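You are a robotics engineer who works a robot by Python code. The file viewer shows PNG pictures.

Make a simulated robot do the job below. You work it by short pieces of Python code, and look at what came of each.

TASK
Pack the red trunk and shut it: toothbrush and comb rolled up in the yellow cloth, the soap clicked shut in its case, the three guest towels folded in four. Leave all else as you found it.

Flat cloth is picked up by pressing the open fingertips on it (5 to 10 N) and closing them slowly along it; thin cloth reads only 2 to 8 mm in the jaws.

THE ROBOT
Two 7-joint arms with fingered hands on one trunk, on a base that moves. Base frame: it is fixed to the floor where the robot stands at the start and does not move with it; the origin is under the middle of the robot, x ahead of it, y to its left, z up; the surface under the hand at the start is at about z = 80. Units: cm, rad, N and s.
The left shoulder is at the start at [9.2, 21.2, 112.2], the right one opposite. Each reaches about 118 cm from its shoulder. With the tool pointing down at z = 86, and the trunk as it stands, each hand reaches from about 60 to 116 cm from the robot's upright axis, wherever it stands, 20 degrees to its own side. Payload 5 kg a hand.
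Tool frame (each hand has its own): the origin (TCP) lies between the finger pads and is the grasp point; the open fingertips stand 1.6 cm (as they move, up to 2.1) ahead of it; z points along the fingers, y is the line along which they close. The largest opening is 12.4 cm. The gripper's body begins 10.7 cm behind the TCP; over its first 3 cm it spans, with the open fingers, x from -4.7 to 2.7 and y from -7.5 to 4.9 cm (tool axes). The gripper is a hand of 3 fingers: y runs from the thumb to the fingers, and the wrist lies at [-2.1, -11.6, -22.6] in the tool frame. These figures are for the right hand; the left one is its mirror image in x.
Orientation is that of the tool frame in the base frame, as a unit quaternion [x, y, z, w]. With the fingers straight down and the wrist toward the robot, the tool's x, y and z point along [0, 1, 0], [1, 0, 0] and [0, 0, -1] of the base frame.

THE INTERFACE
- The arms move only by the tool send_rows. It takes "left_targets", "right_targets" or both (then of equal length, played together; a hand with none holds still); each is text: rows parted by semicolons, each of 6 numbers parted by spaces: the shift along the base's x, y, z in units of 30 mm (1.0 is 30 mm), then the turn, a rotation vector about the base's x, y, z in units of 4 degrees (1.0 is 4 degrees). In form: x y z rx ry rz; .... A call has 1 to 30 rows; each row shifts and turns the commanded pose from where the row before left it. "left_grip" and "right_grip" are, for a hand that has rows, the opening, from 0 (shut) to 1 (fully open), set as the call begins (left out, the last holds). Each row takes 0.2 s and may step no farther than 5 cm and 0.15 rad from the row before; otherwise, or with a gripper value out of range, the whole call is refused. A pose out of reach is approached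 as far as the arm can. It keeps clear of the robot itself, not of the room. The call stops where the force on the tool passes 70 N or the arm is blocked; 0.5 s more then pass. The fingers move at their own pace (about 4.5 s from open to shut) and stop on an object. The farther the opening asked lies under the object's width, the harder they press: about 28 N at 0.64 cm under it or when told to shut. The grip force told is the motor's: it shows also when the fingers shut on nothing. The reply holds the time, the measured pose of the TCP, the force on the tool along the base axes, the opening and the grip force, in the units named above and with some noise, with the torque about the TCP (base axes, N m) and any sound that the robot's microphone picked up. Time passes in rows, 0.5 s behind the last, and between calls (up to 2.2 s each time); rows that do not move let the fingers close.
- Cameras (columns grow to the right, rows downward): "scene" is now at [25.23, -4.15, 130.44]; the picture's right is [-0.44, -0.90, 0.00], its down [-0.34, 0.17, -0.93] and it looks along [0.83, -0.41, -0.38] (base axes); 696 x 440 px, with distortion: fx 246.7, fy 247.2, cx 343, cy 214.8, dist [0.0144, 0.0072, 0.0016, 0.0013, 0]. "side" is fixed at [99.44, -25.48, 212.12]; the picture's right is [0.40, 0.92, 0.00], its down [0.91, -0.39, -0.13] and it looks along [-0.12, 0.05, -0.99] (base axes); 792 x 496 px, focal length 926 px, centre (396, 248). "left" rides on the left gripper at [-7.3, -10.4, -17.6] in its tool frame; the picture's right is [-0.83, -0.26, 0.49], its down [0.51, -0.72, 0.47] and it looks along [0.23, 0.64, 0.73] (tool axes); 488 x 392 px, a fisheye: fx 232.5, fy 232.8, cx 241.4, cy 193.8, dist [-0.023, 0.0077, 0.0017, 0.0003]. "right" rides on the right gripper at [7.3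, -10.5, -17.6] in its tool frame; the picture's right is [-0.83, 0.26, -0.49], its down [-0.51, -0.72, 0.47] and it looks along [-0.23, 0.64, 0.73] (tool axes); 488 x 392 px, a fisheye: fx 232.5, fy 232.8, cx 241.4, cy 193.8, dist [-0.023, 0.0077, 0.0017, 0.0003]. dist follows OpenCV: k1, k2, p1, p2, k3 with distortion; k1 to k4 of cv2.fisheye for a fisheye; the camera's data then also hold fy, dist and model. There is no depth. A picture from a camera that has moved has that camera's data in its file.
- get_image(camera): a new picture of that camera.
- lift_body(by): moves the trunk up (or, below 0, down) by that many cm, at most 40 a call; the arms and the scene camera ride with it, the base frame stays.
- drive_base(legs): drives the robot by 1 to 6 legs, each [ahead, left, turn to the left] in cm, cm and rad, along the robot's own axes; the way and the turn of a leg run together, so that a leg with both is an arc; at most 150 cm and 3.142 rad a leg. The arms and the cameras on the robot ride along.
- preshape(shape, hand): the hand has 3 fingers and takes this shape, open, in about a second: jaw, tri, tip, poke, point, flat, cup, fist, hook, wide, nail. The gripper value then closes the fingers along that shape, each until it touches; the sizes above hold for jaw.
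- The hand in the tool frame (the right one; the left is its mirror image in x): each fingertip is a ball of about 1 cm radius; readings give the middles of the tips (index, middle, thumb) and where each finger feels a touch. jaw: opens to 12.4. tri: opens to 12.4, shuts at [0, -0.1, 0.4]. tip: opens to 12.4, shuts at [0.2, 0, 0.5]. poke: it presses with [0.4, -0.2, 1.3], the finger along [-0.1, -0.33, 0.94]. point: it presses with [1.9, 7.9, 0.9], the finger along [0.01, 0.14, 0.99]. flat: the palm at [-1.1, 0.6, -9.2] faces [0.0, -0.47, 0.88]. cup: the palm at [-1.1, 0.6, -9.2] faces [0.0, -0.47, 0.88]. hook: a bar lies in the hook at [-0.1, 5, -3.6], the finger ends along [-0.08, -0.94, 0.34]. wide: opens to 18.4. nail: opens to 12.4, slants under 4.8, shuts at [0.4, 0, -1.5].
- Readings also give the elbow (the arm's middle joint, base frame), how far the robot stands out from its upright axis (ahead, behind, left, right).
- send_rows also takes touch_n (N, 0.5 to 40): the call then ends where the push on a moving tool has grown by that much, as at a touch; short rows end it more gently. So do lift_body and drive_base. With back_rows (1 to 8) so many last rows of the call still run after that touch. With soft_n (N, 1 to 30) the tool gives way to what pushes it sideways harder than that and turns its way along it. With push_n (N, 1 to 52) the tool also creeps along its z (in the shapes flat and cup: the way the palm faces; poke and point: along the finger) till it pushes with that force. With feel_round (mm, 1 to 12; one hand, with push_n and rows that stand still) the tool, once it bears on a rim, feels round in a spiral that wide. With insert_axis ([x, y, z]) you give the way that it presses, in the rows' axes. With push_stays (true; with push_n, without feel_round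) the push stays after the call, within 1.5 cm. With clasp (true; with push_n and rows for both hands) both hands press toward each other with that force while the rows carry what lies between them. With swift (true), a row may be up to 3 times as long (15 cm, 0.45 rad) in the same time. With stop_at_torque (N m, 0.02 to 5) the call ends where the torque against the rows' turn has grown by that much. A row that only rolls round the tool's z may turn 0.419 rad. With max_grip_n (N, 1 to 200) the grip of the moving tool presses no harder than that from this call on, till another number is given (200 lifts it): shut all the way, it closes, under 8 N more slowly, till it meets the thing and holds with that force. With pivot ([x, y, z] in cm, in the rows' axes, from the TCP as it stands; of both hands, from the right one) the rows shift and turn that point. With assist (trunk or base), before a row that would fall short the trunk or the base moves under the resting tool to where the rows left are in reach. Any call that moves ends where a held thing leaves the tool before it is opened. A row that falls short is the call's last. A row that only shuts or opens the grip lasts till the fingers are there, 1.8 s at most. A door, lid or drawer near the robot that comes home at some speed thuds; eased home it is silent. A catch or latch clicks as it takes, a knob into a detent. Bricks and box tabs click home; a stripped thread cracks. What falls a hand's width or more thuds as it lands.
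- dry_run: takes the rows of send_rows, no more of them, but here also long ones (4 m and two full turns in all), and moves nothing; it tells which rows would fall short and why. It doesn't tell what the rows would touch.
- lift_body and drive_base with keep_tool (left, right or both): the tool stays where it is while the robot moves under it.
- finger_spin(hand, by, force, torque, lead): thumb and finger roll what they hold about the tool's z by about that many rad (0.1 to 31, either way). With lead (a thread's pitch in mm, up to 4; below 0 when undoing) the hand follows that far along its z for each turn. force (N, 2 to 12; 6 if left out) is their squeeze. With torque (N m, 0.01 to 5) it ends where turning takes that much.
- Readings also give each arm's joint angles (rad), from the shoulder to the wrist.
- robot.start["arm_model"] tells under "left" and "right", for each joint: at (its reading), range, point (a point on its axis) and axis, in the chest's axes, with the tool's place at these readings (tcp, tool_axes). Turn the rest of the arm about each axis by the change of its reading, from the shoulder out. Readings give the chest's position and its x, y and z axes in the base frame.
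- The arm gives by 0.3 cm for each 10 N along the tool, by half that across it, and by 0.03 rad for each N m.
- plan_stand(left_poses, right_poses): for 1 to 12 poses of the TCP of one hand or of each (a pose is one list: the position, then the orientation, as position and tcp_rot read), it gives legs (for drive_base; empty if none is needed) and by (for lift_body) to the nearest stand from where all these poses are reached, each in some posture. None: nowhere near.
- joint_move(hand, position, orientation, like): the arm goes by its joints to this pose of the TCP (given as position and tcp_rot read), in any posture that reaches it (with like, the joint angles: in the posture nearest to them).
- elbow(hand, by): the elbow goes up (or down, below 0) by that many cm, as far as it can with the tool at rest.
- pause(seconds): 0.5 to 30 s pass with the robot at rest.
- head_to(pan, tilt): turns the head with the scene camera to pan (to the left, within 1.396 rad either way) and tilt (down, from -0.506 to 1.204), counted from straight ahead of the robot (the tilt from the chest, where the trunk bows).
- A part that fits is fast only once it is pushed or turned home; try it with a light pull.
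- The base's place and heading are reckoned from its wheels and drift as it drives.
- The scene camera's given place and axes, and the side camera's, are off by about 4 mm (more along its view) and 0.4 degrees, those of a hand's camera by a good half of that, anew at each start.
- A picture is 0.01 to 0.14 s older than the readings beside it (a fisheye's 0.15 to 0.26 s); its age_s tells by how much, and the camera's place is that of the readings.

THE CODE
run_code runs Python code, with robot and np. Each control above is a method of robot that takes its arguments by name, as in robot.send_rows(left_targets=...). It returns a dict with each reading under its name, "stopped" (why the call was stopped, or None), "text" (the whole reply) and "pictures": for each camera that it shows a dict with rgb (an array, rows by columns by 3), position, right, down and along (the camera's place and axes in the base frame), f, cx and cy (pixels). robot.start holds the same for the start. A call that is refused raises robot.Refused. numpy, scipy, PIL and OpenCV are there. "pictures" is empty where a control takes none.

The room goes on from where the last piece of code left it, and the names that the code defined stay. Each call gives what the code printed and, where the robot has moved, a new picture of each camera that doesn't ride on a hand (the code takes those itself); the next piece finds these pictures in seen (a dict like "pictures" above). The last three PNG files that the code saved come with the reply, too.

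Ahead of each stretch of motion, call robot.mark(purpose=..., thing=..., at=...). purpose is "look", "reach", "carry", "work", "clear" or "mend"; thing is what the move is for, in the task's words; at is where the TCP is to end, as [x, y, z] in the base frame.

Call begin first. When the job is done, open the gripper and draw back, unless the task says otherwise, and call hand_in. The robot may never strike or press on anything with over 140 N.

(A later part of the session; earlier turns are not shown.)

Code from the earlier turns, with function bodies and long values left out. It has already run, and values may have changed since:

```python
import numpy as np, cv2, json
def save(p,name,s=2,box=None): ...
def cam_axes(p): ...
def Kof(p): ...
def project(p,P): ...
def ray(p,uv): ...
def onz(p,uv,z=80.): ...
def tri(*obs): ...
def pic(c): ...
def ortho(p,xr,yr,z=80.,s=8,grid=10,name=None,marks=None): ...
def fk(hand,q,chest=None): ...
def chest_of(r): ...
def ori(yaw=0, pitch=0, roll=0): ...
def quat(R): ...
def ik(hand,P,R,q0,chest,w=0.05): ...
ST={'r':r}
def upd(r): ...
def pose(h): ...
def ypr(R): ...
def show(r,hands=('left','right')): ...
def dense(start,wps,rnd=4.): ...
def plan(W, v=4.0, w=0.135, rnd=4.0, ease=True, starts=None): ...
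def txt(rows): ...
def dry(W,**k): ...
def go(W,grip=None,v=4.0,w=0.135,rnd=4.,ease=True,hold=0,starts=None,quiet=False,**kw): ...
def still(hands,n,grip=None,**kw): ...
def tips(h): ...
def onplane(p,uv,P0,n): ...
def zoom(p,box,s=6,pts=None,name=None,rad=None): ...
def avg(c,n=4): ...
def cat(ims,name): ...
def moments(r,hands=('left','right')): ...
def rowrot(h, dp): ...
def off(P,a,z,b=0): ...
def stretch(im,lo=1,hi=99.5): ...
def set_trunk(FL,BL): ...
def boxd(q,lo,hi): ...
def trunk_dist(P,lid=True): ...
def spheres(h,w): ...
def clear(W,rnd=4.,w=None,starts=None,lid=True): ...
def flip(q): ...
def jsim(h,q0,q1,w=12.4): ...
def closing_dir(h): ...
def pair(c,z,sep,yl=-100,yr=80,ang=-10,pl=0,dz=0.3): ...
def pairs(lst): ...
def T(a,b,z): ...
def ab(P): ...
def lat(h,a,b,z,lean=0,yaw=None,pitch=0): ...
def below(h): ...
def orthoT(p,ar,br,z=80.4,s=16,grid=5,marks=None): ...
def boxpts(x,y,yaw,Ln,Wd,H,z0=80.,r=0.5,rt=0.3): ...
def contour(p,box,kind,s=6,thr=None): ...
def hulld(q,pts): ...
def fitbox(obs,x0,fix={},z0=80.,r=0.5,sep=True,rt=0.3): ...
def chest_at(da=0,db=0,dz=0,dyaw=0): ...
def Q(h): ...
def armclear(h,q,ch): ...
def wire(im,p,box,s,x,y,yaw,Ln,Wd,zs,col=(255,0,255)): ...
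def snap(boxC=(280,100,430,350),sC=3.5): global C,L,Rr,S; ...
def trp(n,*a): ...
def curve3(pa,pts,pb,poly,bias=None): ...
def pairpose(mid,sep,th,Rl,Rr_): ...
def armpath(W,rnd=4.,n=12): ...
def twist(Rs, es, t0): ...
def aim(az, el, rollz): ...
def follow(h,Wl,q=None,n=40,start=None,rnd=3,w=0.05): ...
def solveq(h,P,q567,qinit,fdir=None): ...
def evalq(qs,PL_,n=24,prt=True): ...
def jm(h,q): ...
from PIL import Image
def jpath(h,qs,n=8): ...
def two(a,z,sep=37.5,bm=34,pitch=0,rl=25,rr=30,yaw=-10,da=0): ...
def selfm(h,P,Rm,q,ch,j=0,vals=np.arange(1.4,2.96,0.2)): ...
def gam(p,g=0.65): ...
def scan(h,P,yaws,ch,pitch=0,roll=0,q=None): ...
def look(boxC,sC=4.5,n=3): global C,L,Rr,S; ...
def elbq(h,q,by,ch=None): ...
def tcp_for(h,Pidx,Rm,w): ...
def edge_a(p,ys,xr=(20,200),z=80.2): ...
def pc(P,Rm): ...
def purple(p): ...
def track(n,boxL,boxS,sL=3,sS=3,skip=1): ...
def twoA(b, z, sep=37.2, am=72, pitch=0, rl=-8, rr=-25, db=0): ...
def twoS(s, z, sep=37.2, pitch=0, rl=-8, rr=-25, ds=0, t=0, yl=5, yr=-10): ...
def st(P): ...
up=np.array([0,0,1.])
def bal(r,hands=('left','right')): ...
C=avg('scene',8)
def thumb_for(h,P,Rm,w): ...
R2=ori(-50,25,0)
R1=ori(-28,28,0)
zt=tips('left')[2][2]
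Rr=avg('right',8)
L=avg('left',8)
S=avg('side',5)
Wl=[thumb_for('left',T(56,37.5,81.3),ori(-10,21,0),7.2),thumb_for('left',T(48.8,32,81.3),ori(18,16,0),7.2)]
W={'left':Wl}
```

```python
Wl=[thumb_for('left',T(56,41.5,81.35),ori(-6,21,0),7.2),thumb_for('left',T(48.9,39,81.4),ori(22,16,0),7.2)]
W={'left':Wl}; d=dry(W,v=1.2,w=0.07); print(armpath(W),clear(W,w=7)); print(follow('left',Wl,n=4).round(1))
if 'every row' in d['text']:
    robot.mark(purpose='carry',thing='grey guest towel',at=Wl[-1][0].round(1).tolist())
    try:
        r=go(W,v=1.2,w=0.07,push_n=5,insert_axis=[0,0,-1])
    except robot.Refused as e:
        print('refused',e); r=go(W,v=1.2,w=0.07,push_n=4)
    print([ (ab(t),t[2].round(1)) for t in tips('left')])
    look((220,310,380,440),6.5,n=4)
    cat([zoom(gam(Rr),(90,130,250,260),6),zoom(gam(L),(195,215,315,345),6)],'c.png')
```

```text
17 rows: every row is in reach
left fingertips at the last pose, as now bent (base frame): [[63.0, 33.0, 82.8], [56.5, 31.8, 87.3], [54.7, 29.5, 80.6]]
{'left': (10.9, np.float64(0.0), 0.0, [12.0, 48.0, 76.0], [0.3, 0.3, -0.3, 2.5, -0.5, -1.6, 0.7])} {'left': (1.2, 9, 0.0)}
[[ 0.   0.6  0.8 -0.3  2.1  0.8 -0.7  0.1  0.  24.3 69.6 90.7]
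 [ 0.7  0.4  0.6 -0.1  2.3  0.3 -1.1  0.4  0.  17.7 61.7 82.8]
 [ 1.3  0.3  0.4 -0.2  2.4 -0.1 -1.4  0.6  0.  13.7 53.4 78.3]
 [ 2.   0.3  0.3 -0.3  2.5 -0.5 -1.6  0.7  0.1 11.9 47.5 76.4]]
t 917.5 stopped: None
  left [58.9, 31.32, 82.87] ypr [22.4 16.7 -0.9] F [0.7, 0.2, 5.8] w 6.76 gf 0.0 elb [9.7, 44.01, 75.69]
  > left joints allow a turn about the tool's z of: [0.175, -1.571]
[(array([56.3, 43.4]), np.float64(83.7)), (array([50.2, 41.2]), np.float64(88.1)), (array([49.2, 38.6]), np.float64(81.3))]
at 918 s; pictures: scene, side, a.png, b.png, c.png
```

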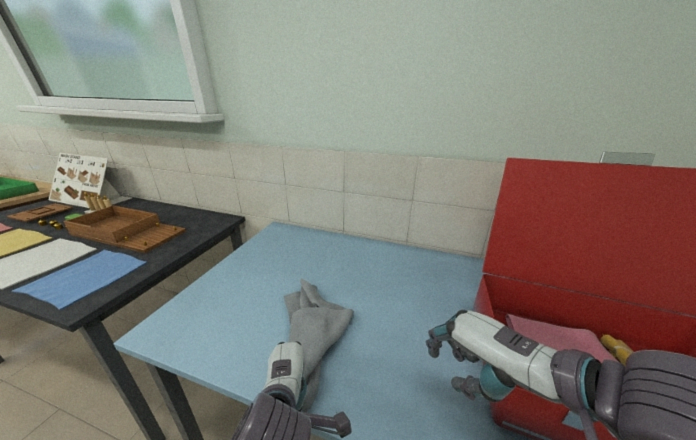

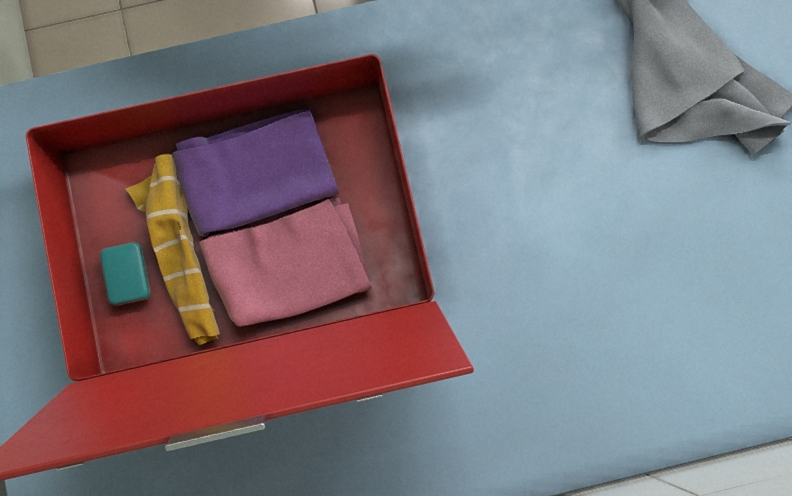

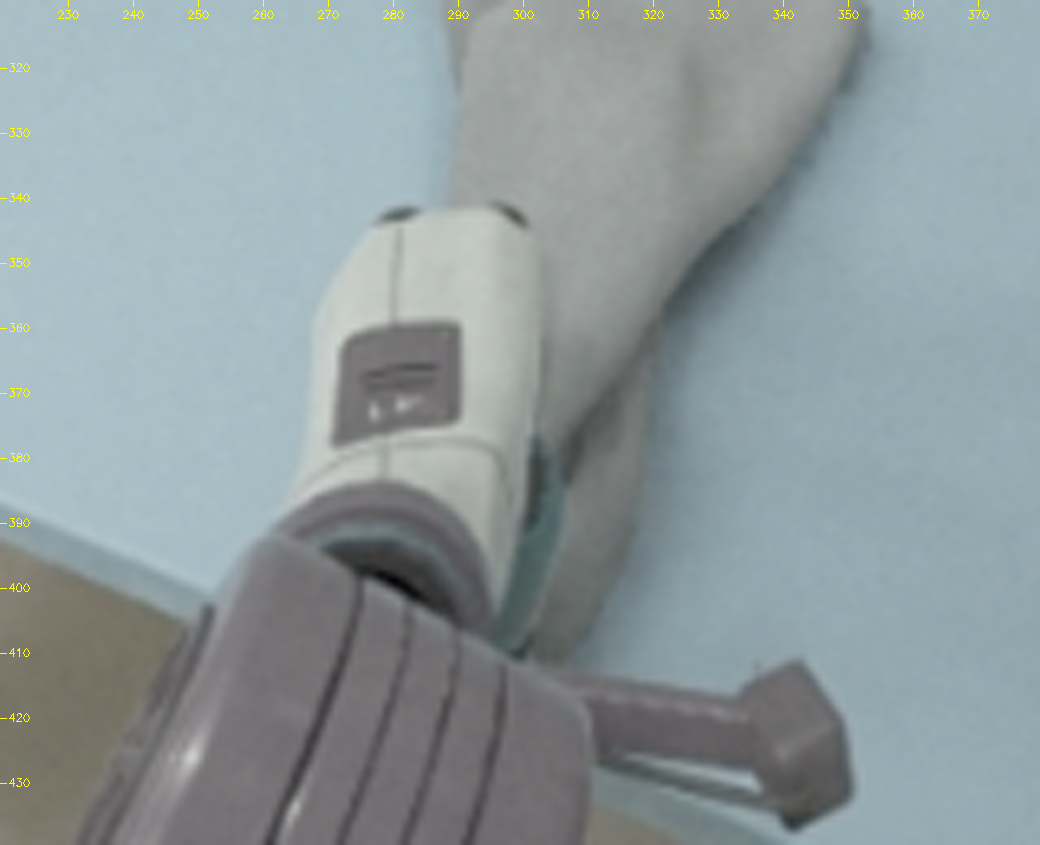

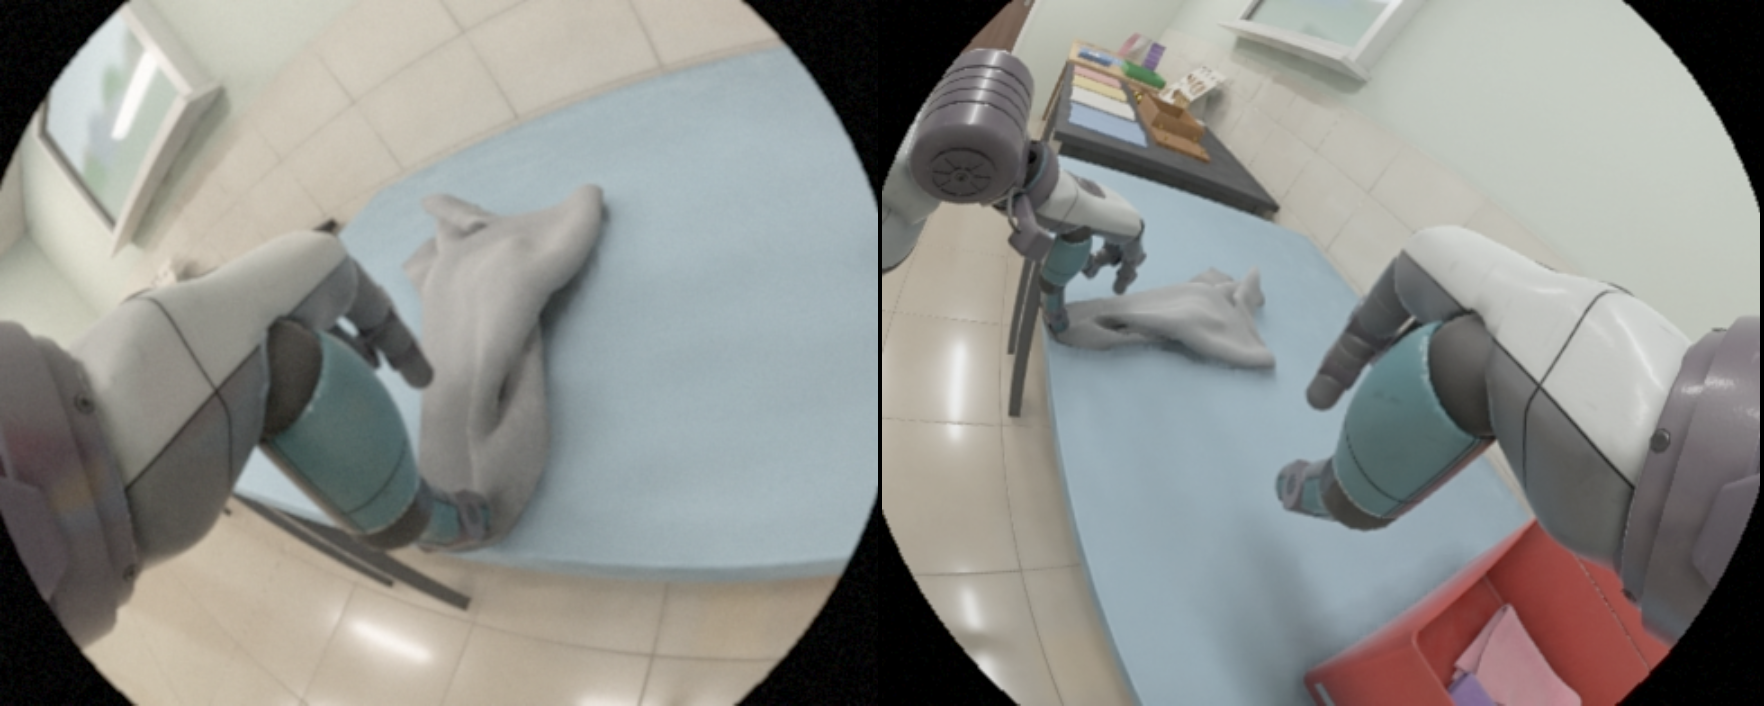

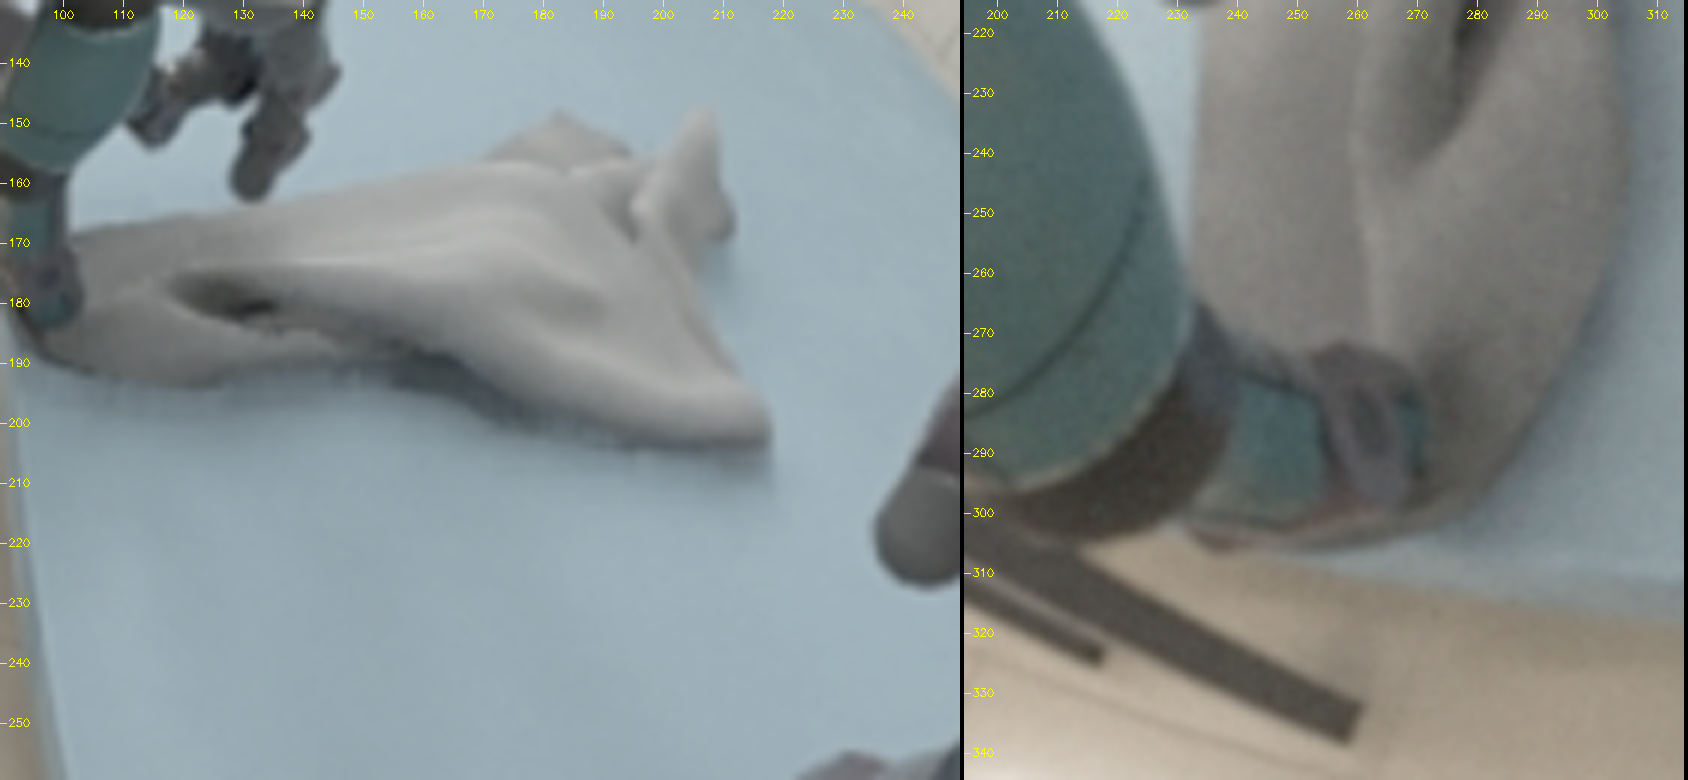

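```python
L=avg('left',8); Rr=avg('right',8)
tp=tips('left')
Image.fromarray(np.c_['1',orthoT(gam(L),(42,62),(30,50),z=80.4,s=40,marks=[ab(tp[2])]),orthoT(gam(Rr),(42,62),(30,50),z=80.4,s=40,marks=[ab(tp[2])])]).save('a.png')
cat([zoom(gam(Rr),(75,150,135,205),14),zoom(gam(L),(195,260,295,320),10)],'b.png')
for uv in ((290,309),(310,311.5),(350,314),(400,314)): print(ab(onz(L,uv,80).ravel()))
Image.fromarray(orthoT(gam(S),(55,90),(25,62),z=81,s=22)).save('c.png')
```

```text
[47.9 35.7]
[47.9 34. ]
[47.9 30.8]
[48.  27.1]
at 918 s; pictures: a.png, b.png, c.png
```

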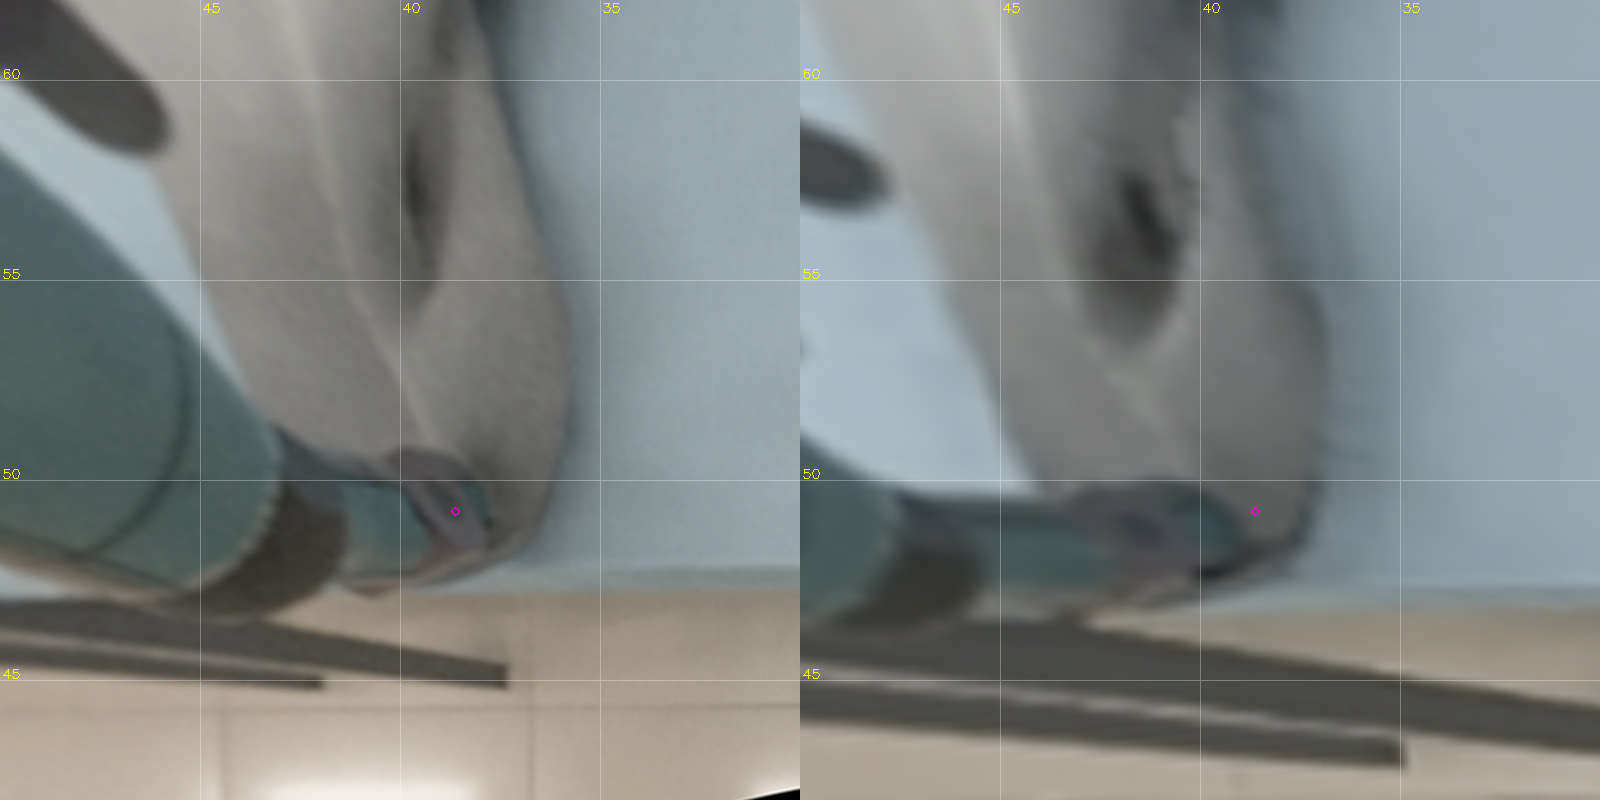

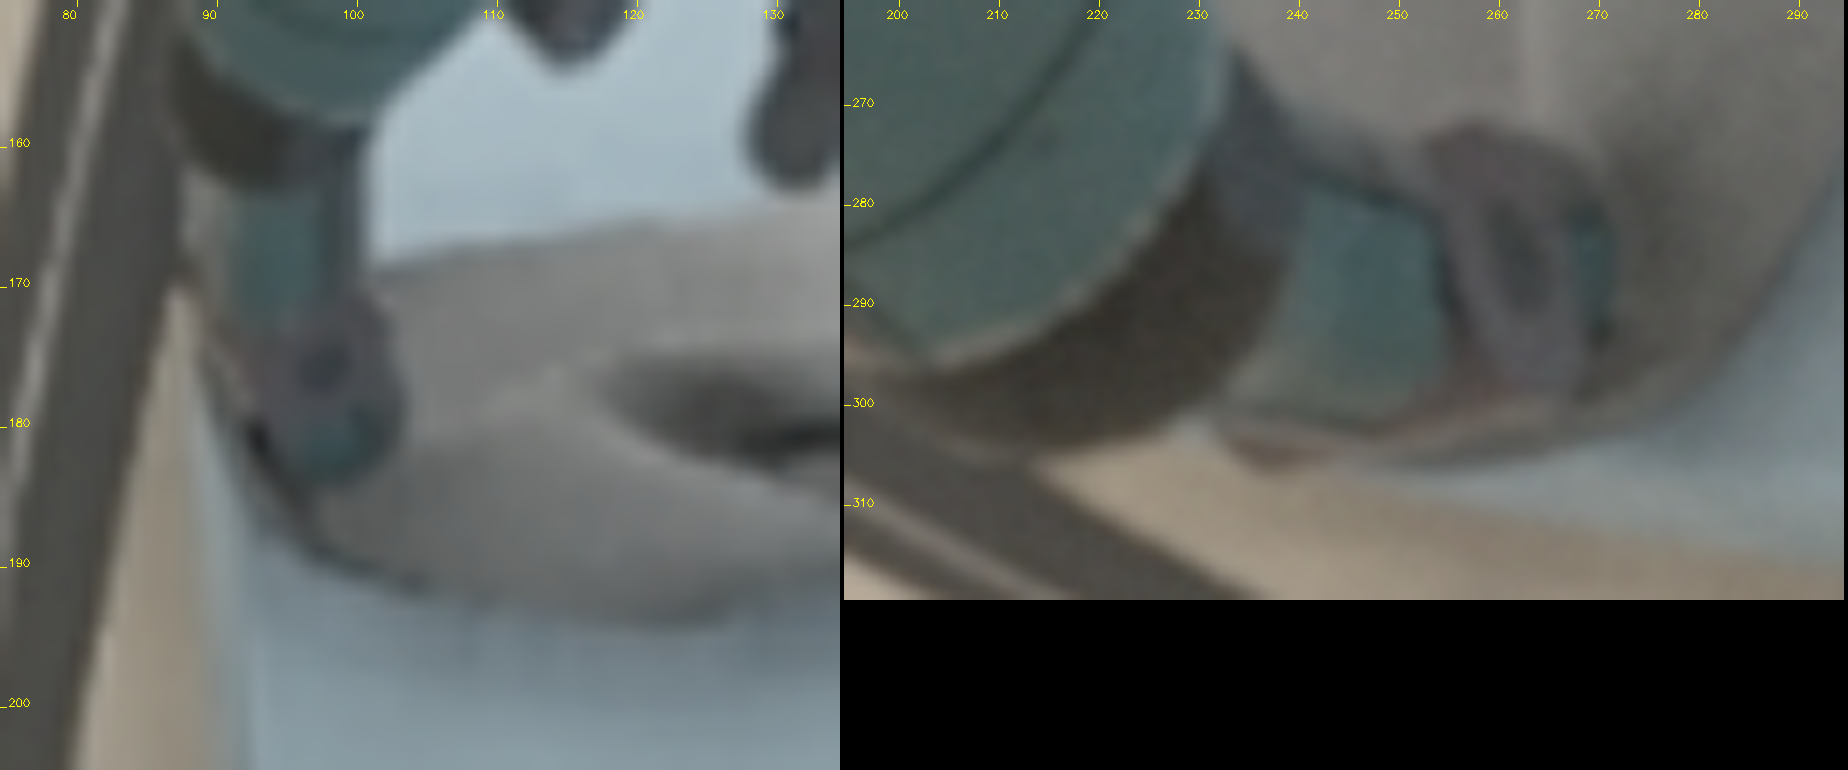

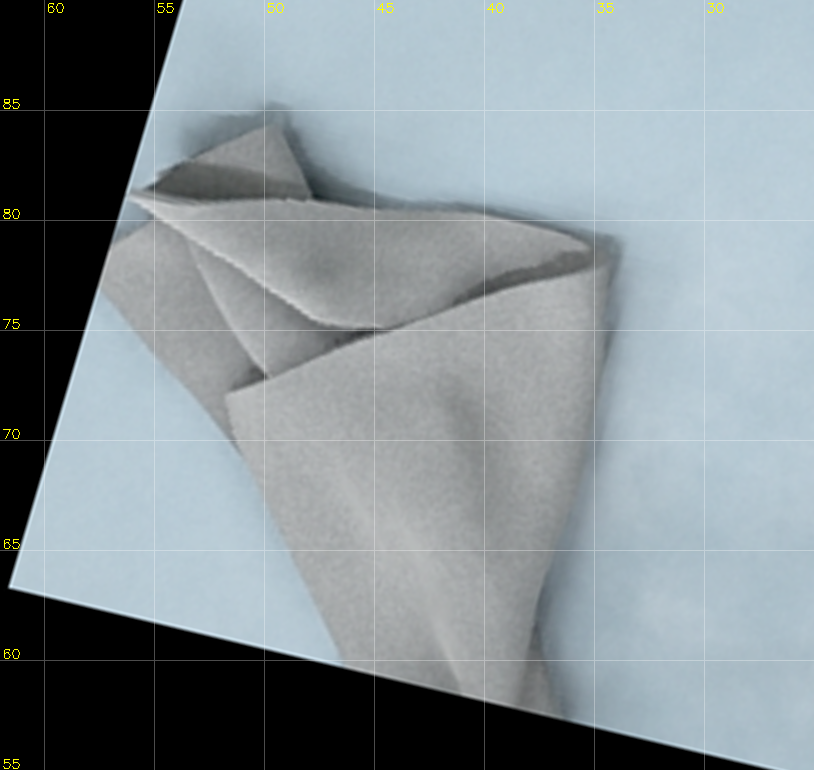

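```python
tp=tips('left'); Pt=tp[2]
R3=ori(22,1.5,0)
Wl=[thumb_for('left',Pt+up*0.05,R3,6.8)]
d=dry({'left':Wl+[thumb_for('left',Pt+T(-3.3,-0.8,0),R3,6.8)]},v=0.8,w=0.07)
if 'every row' in d['text']:
    robot.mark(purpose='carry',thing='grey guest towel',at=thumb_for('left',Pt+T(-3.3,-0.8,0),R3,6.8)[0].round(1).tolist())
    r=go({'left':Wl},v=0.8,w=0.06,push_n=5,insert_axis=[0,0,-1],hold=1)
    print([ (ab(t),t[2].round(1)) for t in tips('left')])
    L=avg('left',4); Rr=avg('right',4)
    cat([zoom(gam(Rr),(75,130,175,215),9),zoom(gam(L),(195,190,325,330),6)],'a.png')
```

```text
10 rows: every row is in reach
left fingertips at the last pose, as now bent (base frame): [[59.9, 32.5, 81.2], [54.8, 31.8, 87.1], [51.8, 28.8, 81.1]]
t 919.9 stopped: None
  left [59.15, 31.07, 81.79] ypr [22.   1.5  0.5] F [-0.9, -0.5, 1.9] w 6.84 gf 0.1 elb [15.99, 40.7, 75.12]
  > left joints allow a turn about the tool's z of: [4.887, -1.222]
[(array([56.6, 43.2]), np.float64(81.4)), (array([51.7, 41.7]), np.float64(87.3)), (array([48.9, 38.4]), np.float64(81.4))]
at 920 s; pictures: scene, side, a.png
```

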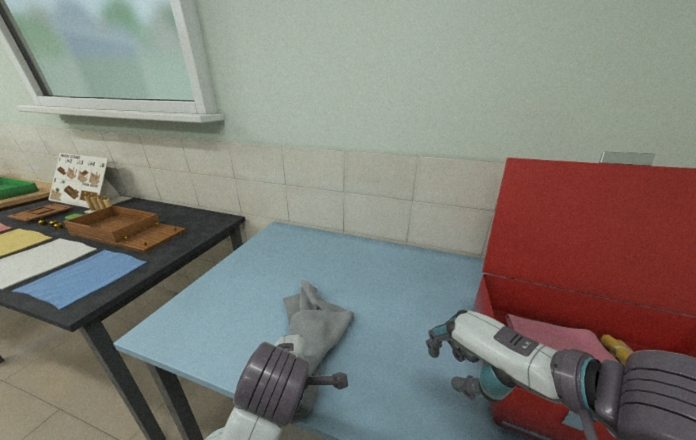

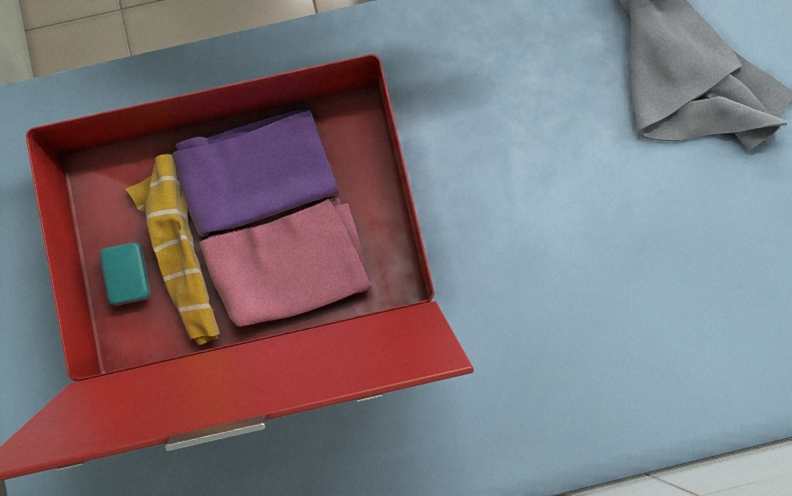

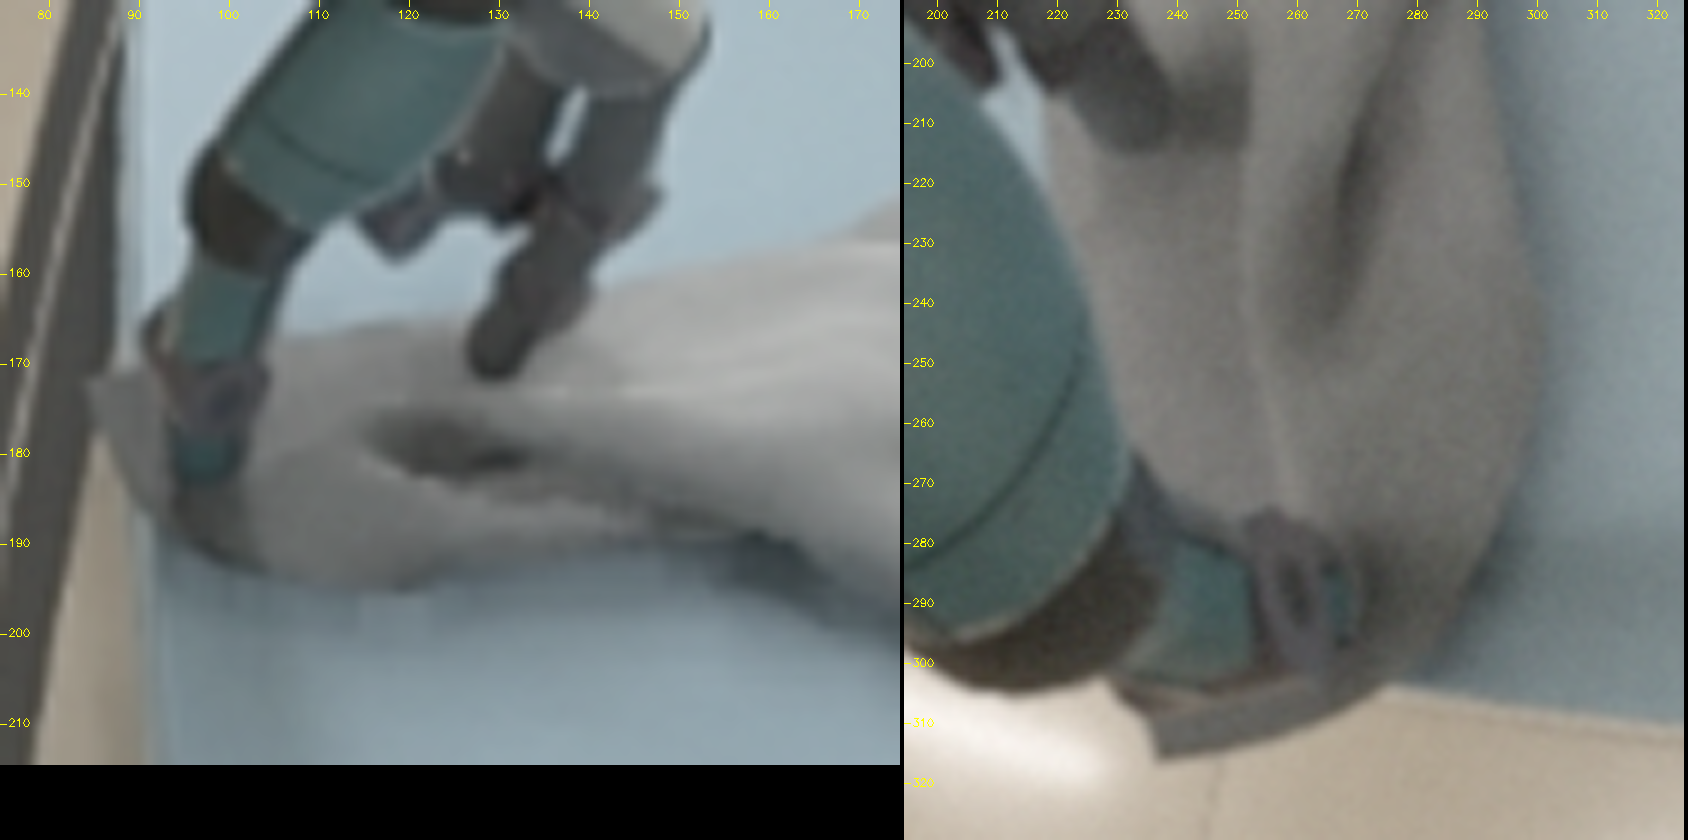

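```python
Pc_=onz(L,(236.5,316.5),80.5).ravel(); print('corner',ab(Pc_),ab(onz(Rr,(84.5,171.5),80.5).ravel()))
da=44.1-ab(Pc_)[0]; print(da)
p,Rm=pose('left')
r=still(('left',),3,push_n=5,insert_axis=[0,0,-1])
p,Rm=pose('left')
r=go({'left':[(p+T(da,-0.5,0),Rm)]},v=0.7,push_n=5,insert_axis=[0,0,-1])
print([ (ab(t),t[2].round(1)) for t in tips('left')])
L=avg('left',4); Rr=avg('right',4)
cat([zoom(gam(Rr),(55,130,165,215),9),zoom(gam(L),(195,190,325,340),6)],'a.png')
```

```text
corner [46.  40.2] [45.8 42.2]
-1.8999999999999986
t 920.7 stopped: None
  left [59.14, 31.07, 81.71] ypr [22.   1.4  0.5] F [-0.7, 0.0, 3.8] w 6.79 gf 0.0 elb [15.99, 40.7, 75.12]
  > left_mean force: [-0.93, -0.55, 3.86]
  > right_mean force: [-0.69, 1.01, -0.08]
  > left joints allow a turn about the tool's z of: [4.887, -1.222]
t 922.3 stopped: None
  left [57.28, 30.87, 81.58] ypr [22.   1.7  0.5] F [-0.6, -0.2, 1.8] w 7.08 gf 0.0 elb [14.0, 40.89, 75.09]
  > left joints allow a turn about the tool's z of: [5.061, -1.222]
[(array([54.8, 42.7]), np.float64(81.3)), (array([49.9, 41.1]), np.float64(87.1)), (array([47.1, 37.9]), np.float64(81.0))]
at 922 s; pictures: scene, side, a.png
```

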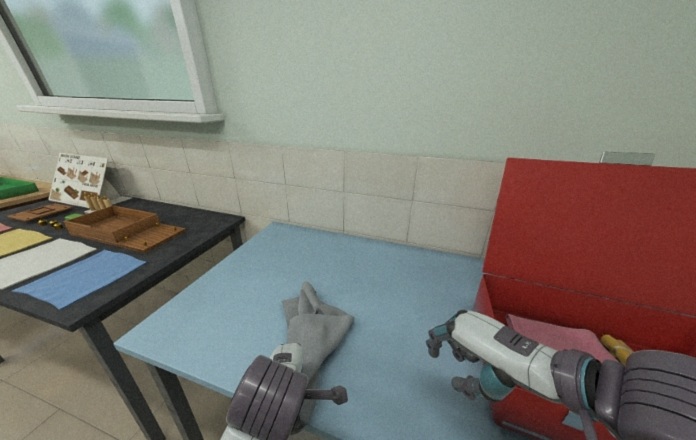

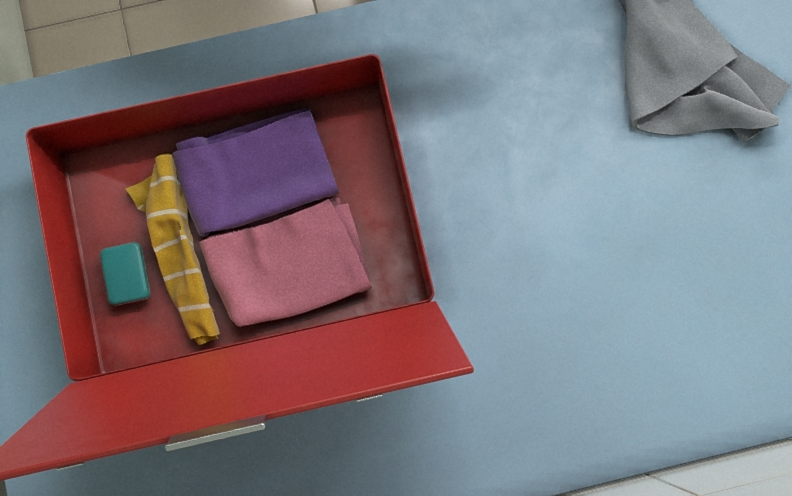

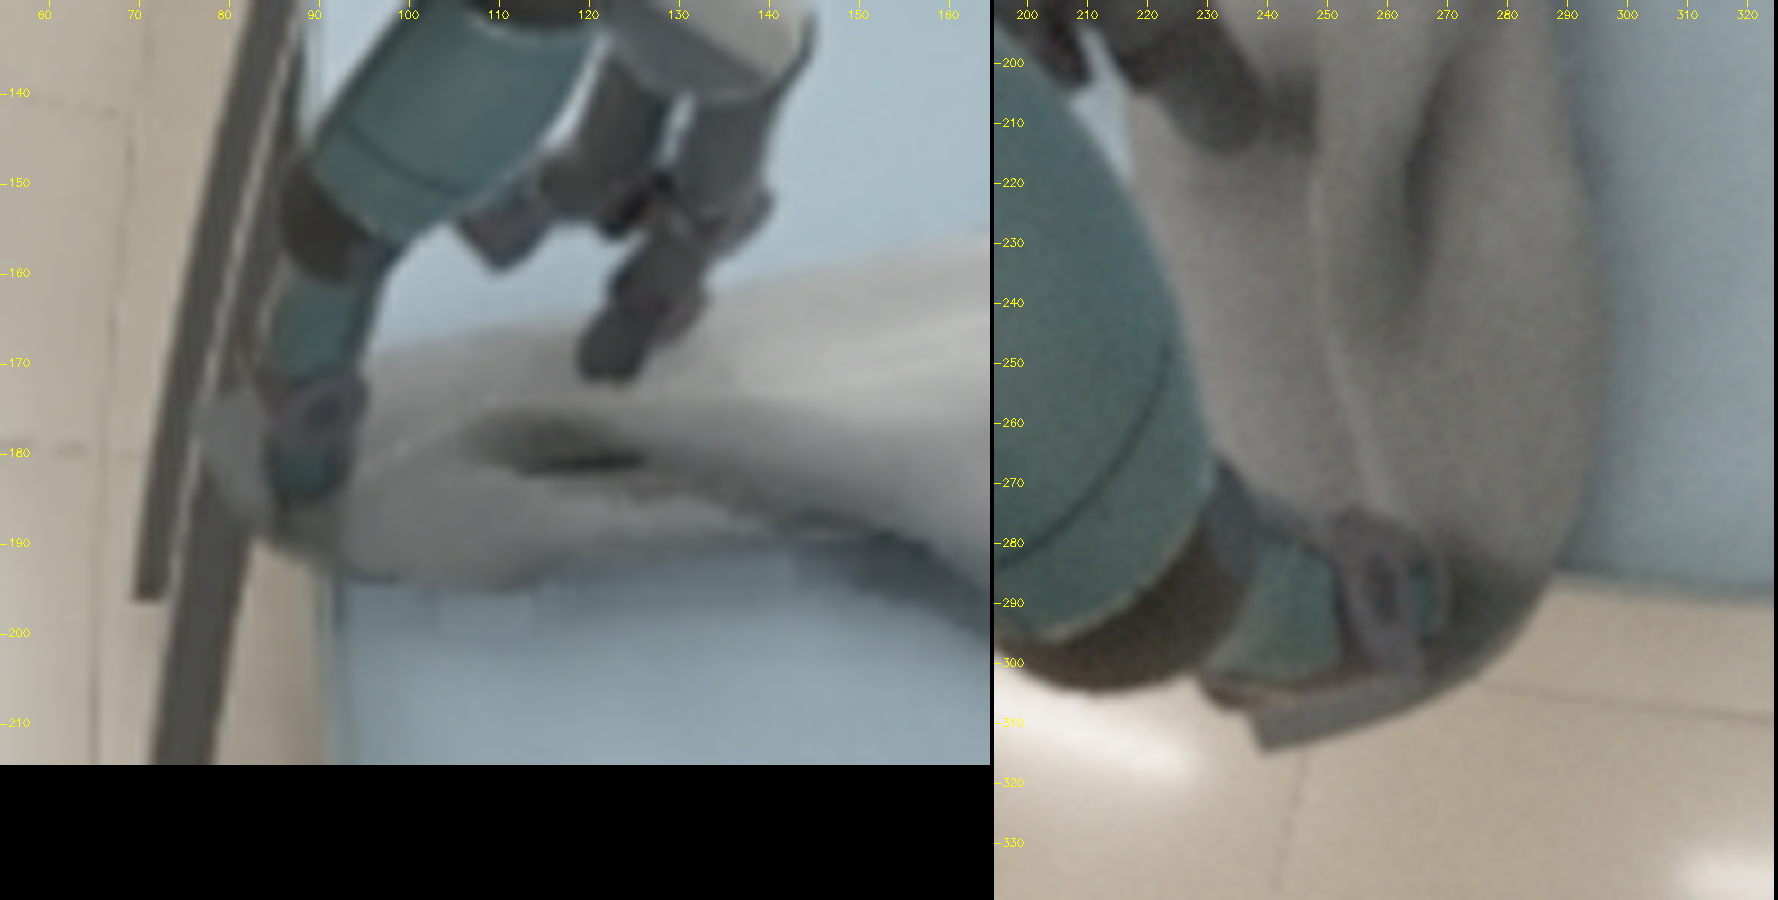

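```python
robot.mark(purpose='reach',thing='grey guest towel',at=T(46.3,38.8,80.2).round(1).tolist())
L0=L; R0=Rr
r=show(robot.lift_body(by=12)); CH=chest_at(); print(CH[0])
look((220,310,380,440),6.5,n=4)
zoom(gam(L),(190,190,330,392),5,name='c.png')
for yw in (-25,-40,-55):
    Rg=ori(yw,50,0); Wl=[pc(T(45,42,87),ori(yw/2,25,0)),pc(T(42,42,80.5),Rg),pc(T(46.3,39,79.8),Rg)]
    dry({'left':Wl}); print(armpath({'left':Wl})); print(follow('left',Wl,n=3).round(1))
```

```text
t 924.4 stopped: None
  left [57.27, 30.89, 93.38] ypr [21.8  1.6  0.5] F [-0.9, 0.4, 0.4] w 6.87 gf 0.0 elb [10.2, 30.2, 88.39]
  right [57.24, 2.11, 110.92] ypr [41.8 22.   0.1] F [-0.9, 0.7, 0.2] w 3.28 gf 0.0 elb [18.41, -45.39, 113.48]
[  4.22  15.41 136.42]
12 rows: every row is in reach
left fingertips at the last pose, as now bent (base frame): [[55.0, 29.3, 83.2], [48.5, 33.6, 83.4], [49.5, 31.6, 76.4]]
{'left': (19.2, np.float64(3.0), 0.0, [-9.0, 59.0, 98.0], [-0.4, 0.5, -0.1, 2.0, 0.2, 0.2, 0.1])}
[[  0.    0.2  -0.1  -0.    2.3  -0.4  -1.7   0.3   0.   10.3  30.2  88.4]
 [  1.5  -0.5   0.5  -0.    2.2  -0.1  -0.2   0.5   0.  -11.3  61.1 100.5]
 [  3.   -0.4   0.4  -0.1   2.   -0.1   0.1   0.4   0.   -9.6  57.5  97.3]]
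14 rows: every row is in reach
left fingertips at the last pose, as now bent (base frame): [[54.6, 28.6, 83.3], [49.5, 34.5, 83.5], [50.0, 32.3, 76.5]]
{'left': (16.3, np.float64(3.0), 0.0, [3.0, 72.0, 105.0], [-0.2, 0.8, -0.3, 1.9, 0.5, 0.3, 0.0])}
[[  0.    0.2  -0.1  -0.    2.3  -0.4  -1.7   0.3   0.   10.3  30.2  88.4]
 [  1.5  -0.4   0.7  -0.1   2.2  -0.   -0.1   0.6   0.   -5.4  70.  105.3]
 [  3.   -0.3   0.7  -0.2   1.9  -0.1   0.3   0.6   0.   -1.7  67.9 101.7]]
15 rows: every row is in reach
left fingertips at the last pose, as now bent (base frame): [[54.1, 28.1, 83.2], [50.6, 35.1, 83.5], [50.5, 32.8, 76.5]]
{'left': (12.0, np.float64(3.0), 0.0, [14.0, 77.0, 112.0], [0.1, 1.1, -0.7, 1.9, 0.5, 0.5, 0.2])}
[[ 0.   0.2 -0.1 -0.   2.3 -0.4 -1.7  0.3  0.  10.3 30.2 88.4]
 [ 1.5 -0.4  0.5  0.1  2.1  1.5 -0.5 -1.1  0.  -8.3 61.9 99.5]
 [ 3.  -0.2  0.4  0.1  1.9  2.  -0.8 -1.7  0.  -3.5 56.1 94.3]]
at 924 s; pictures: scene, side, a.png, b.png, c.png
```

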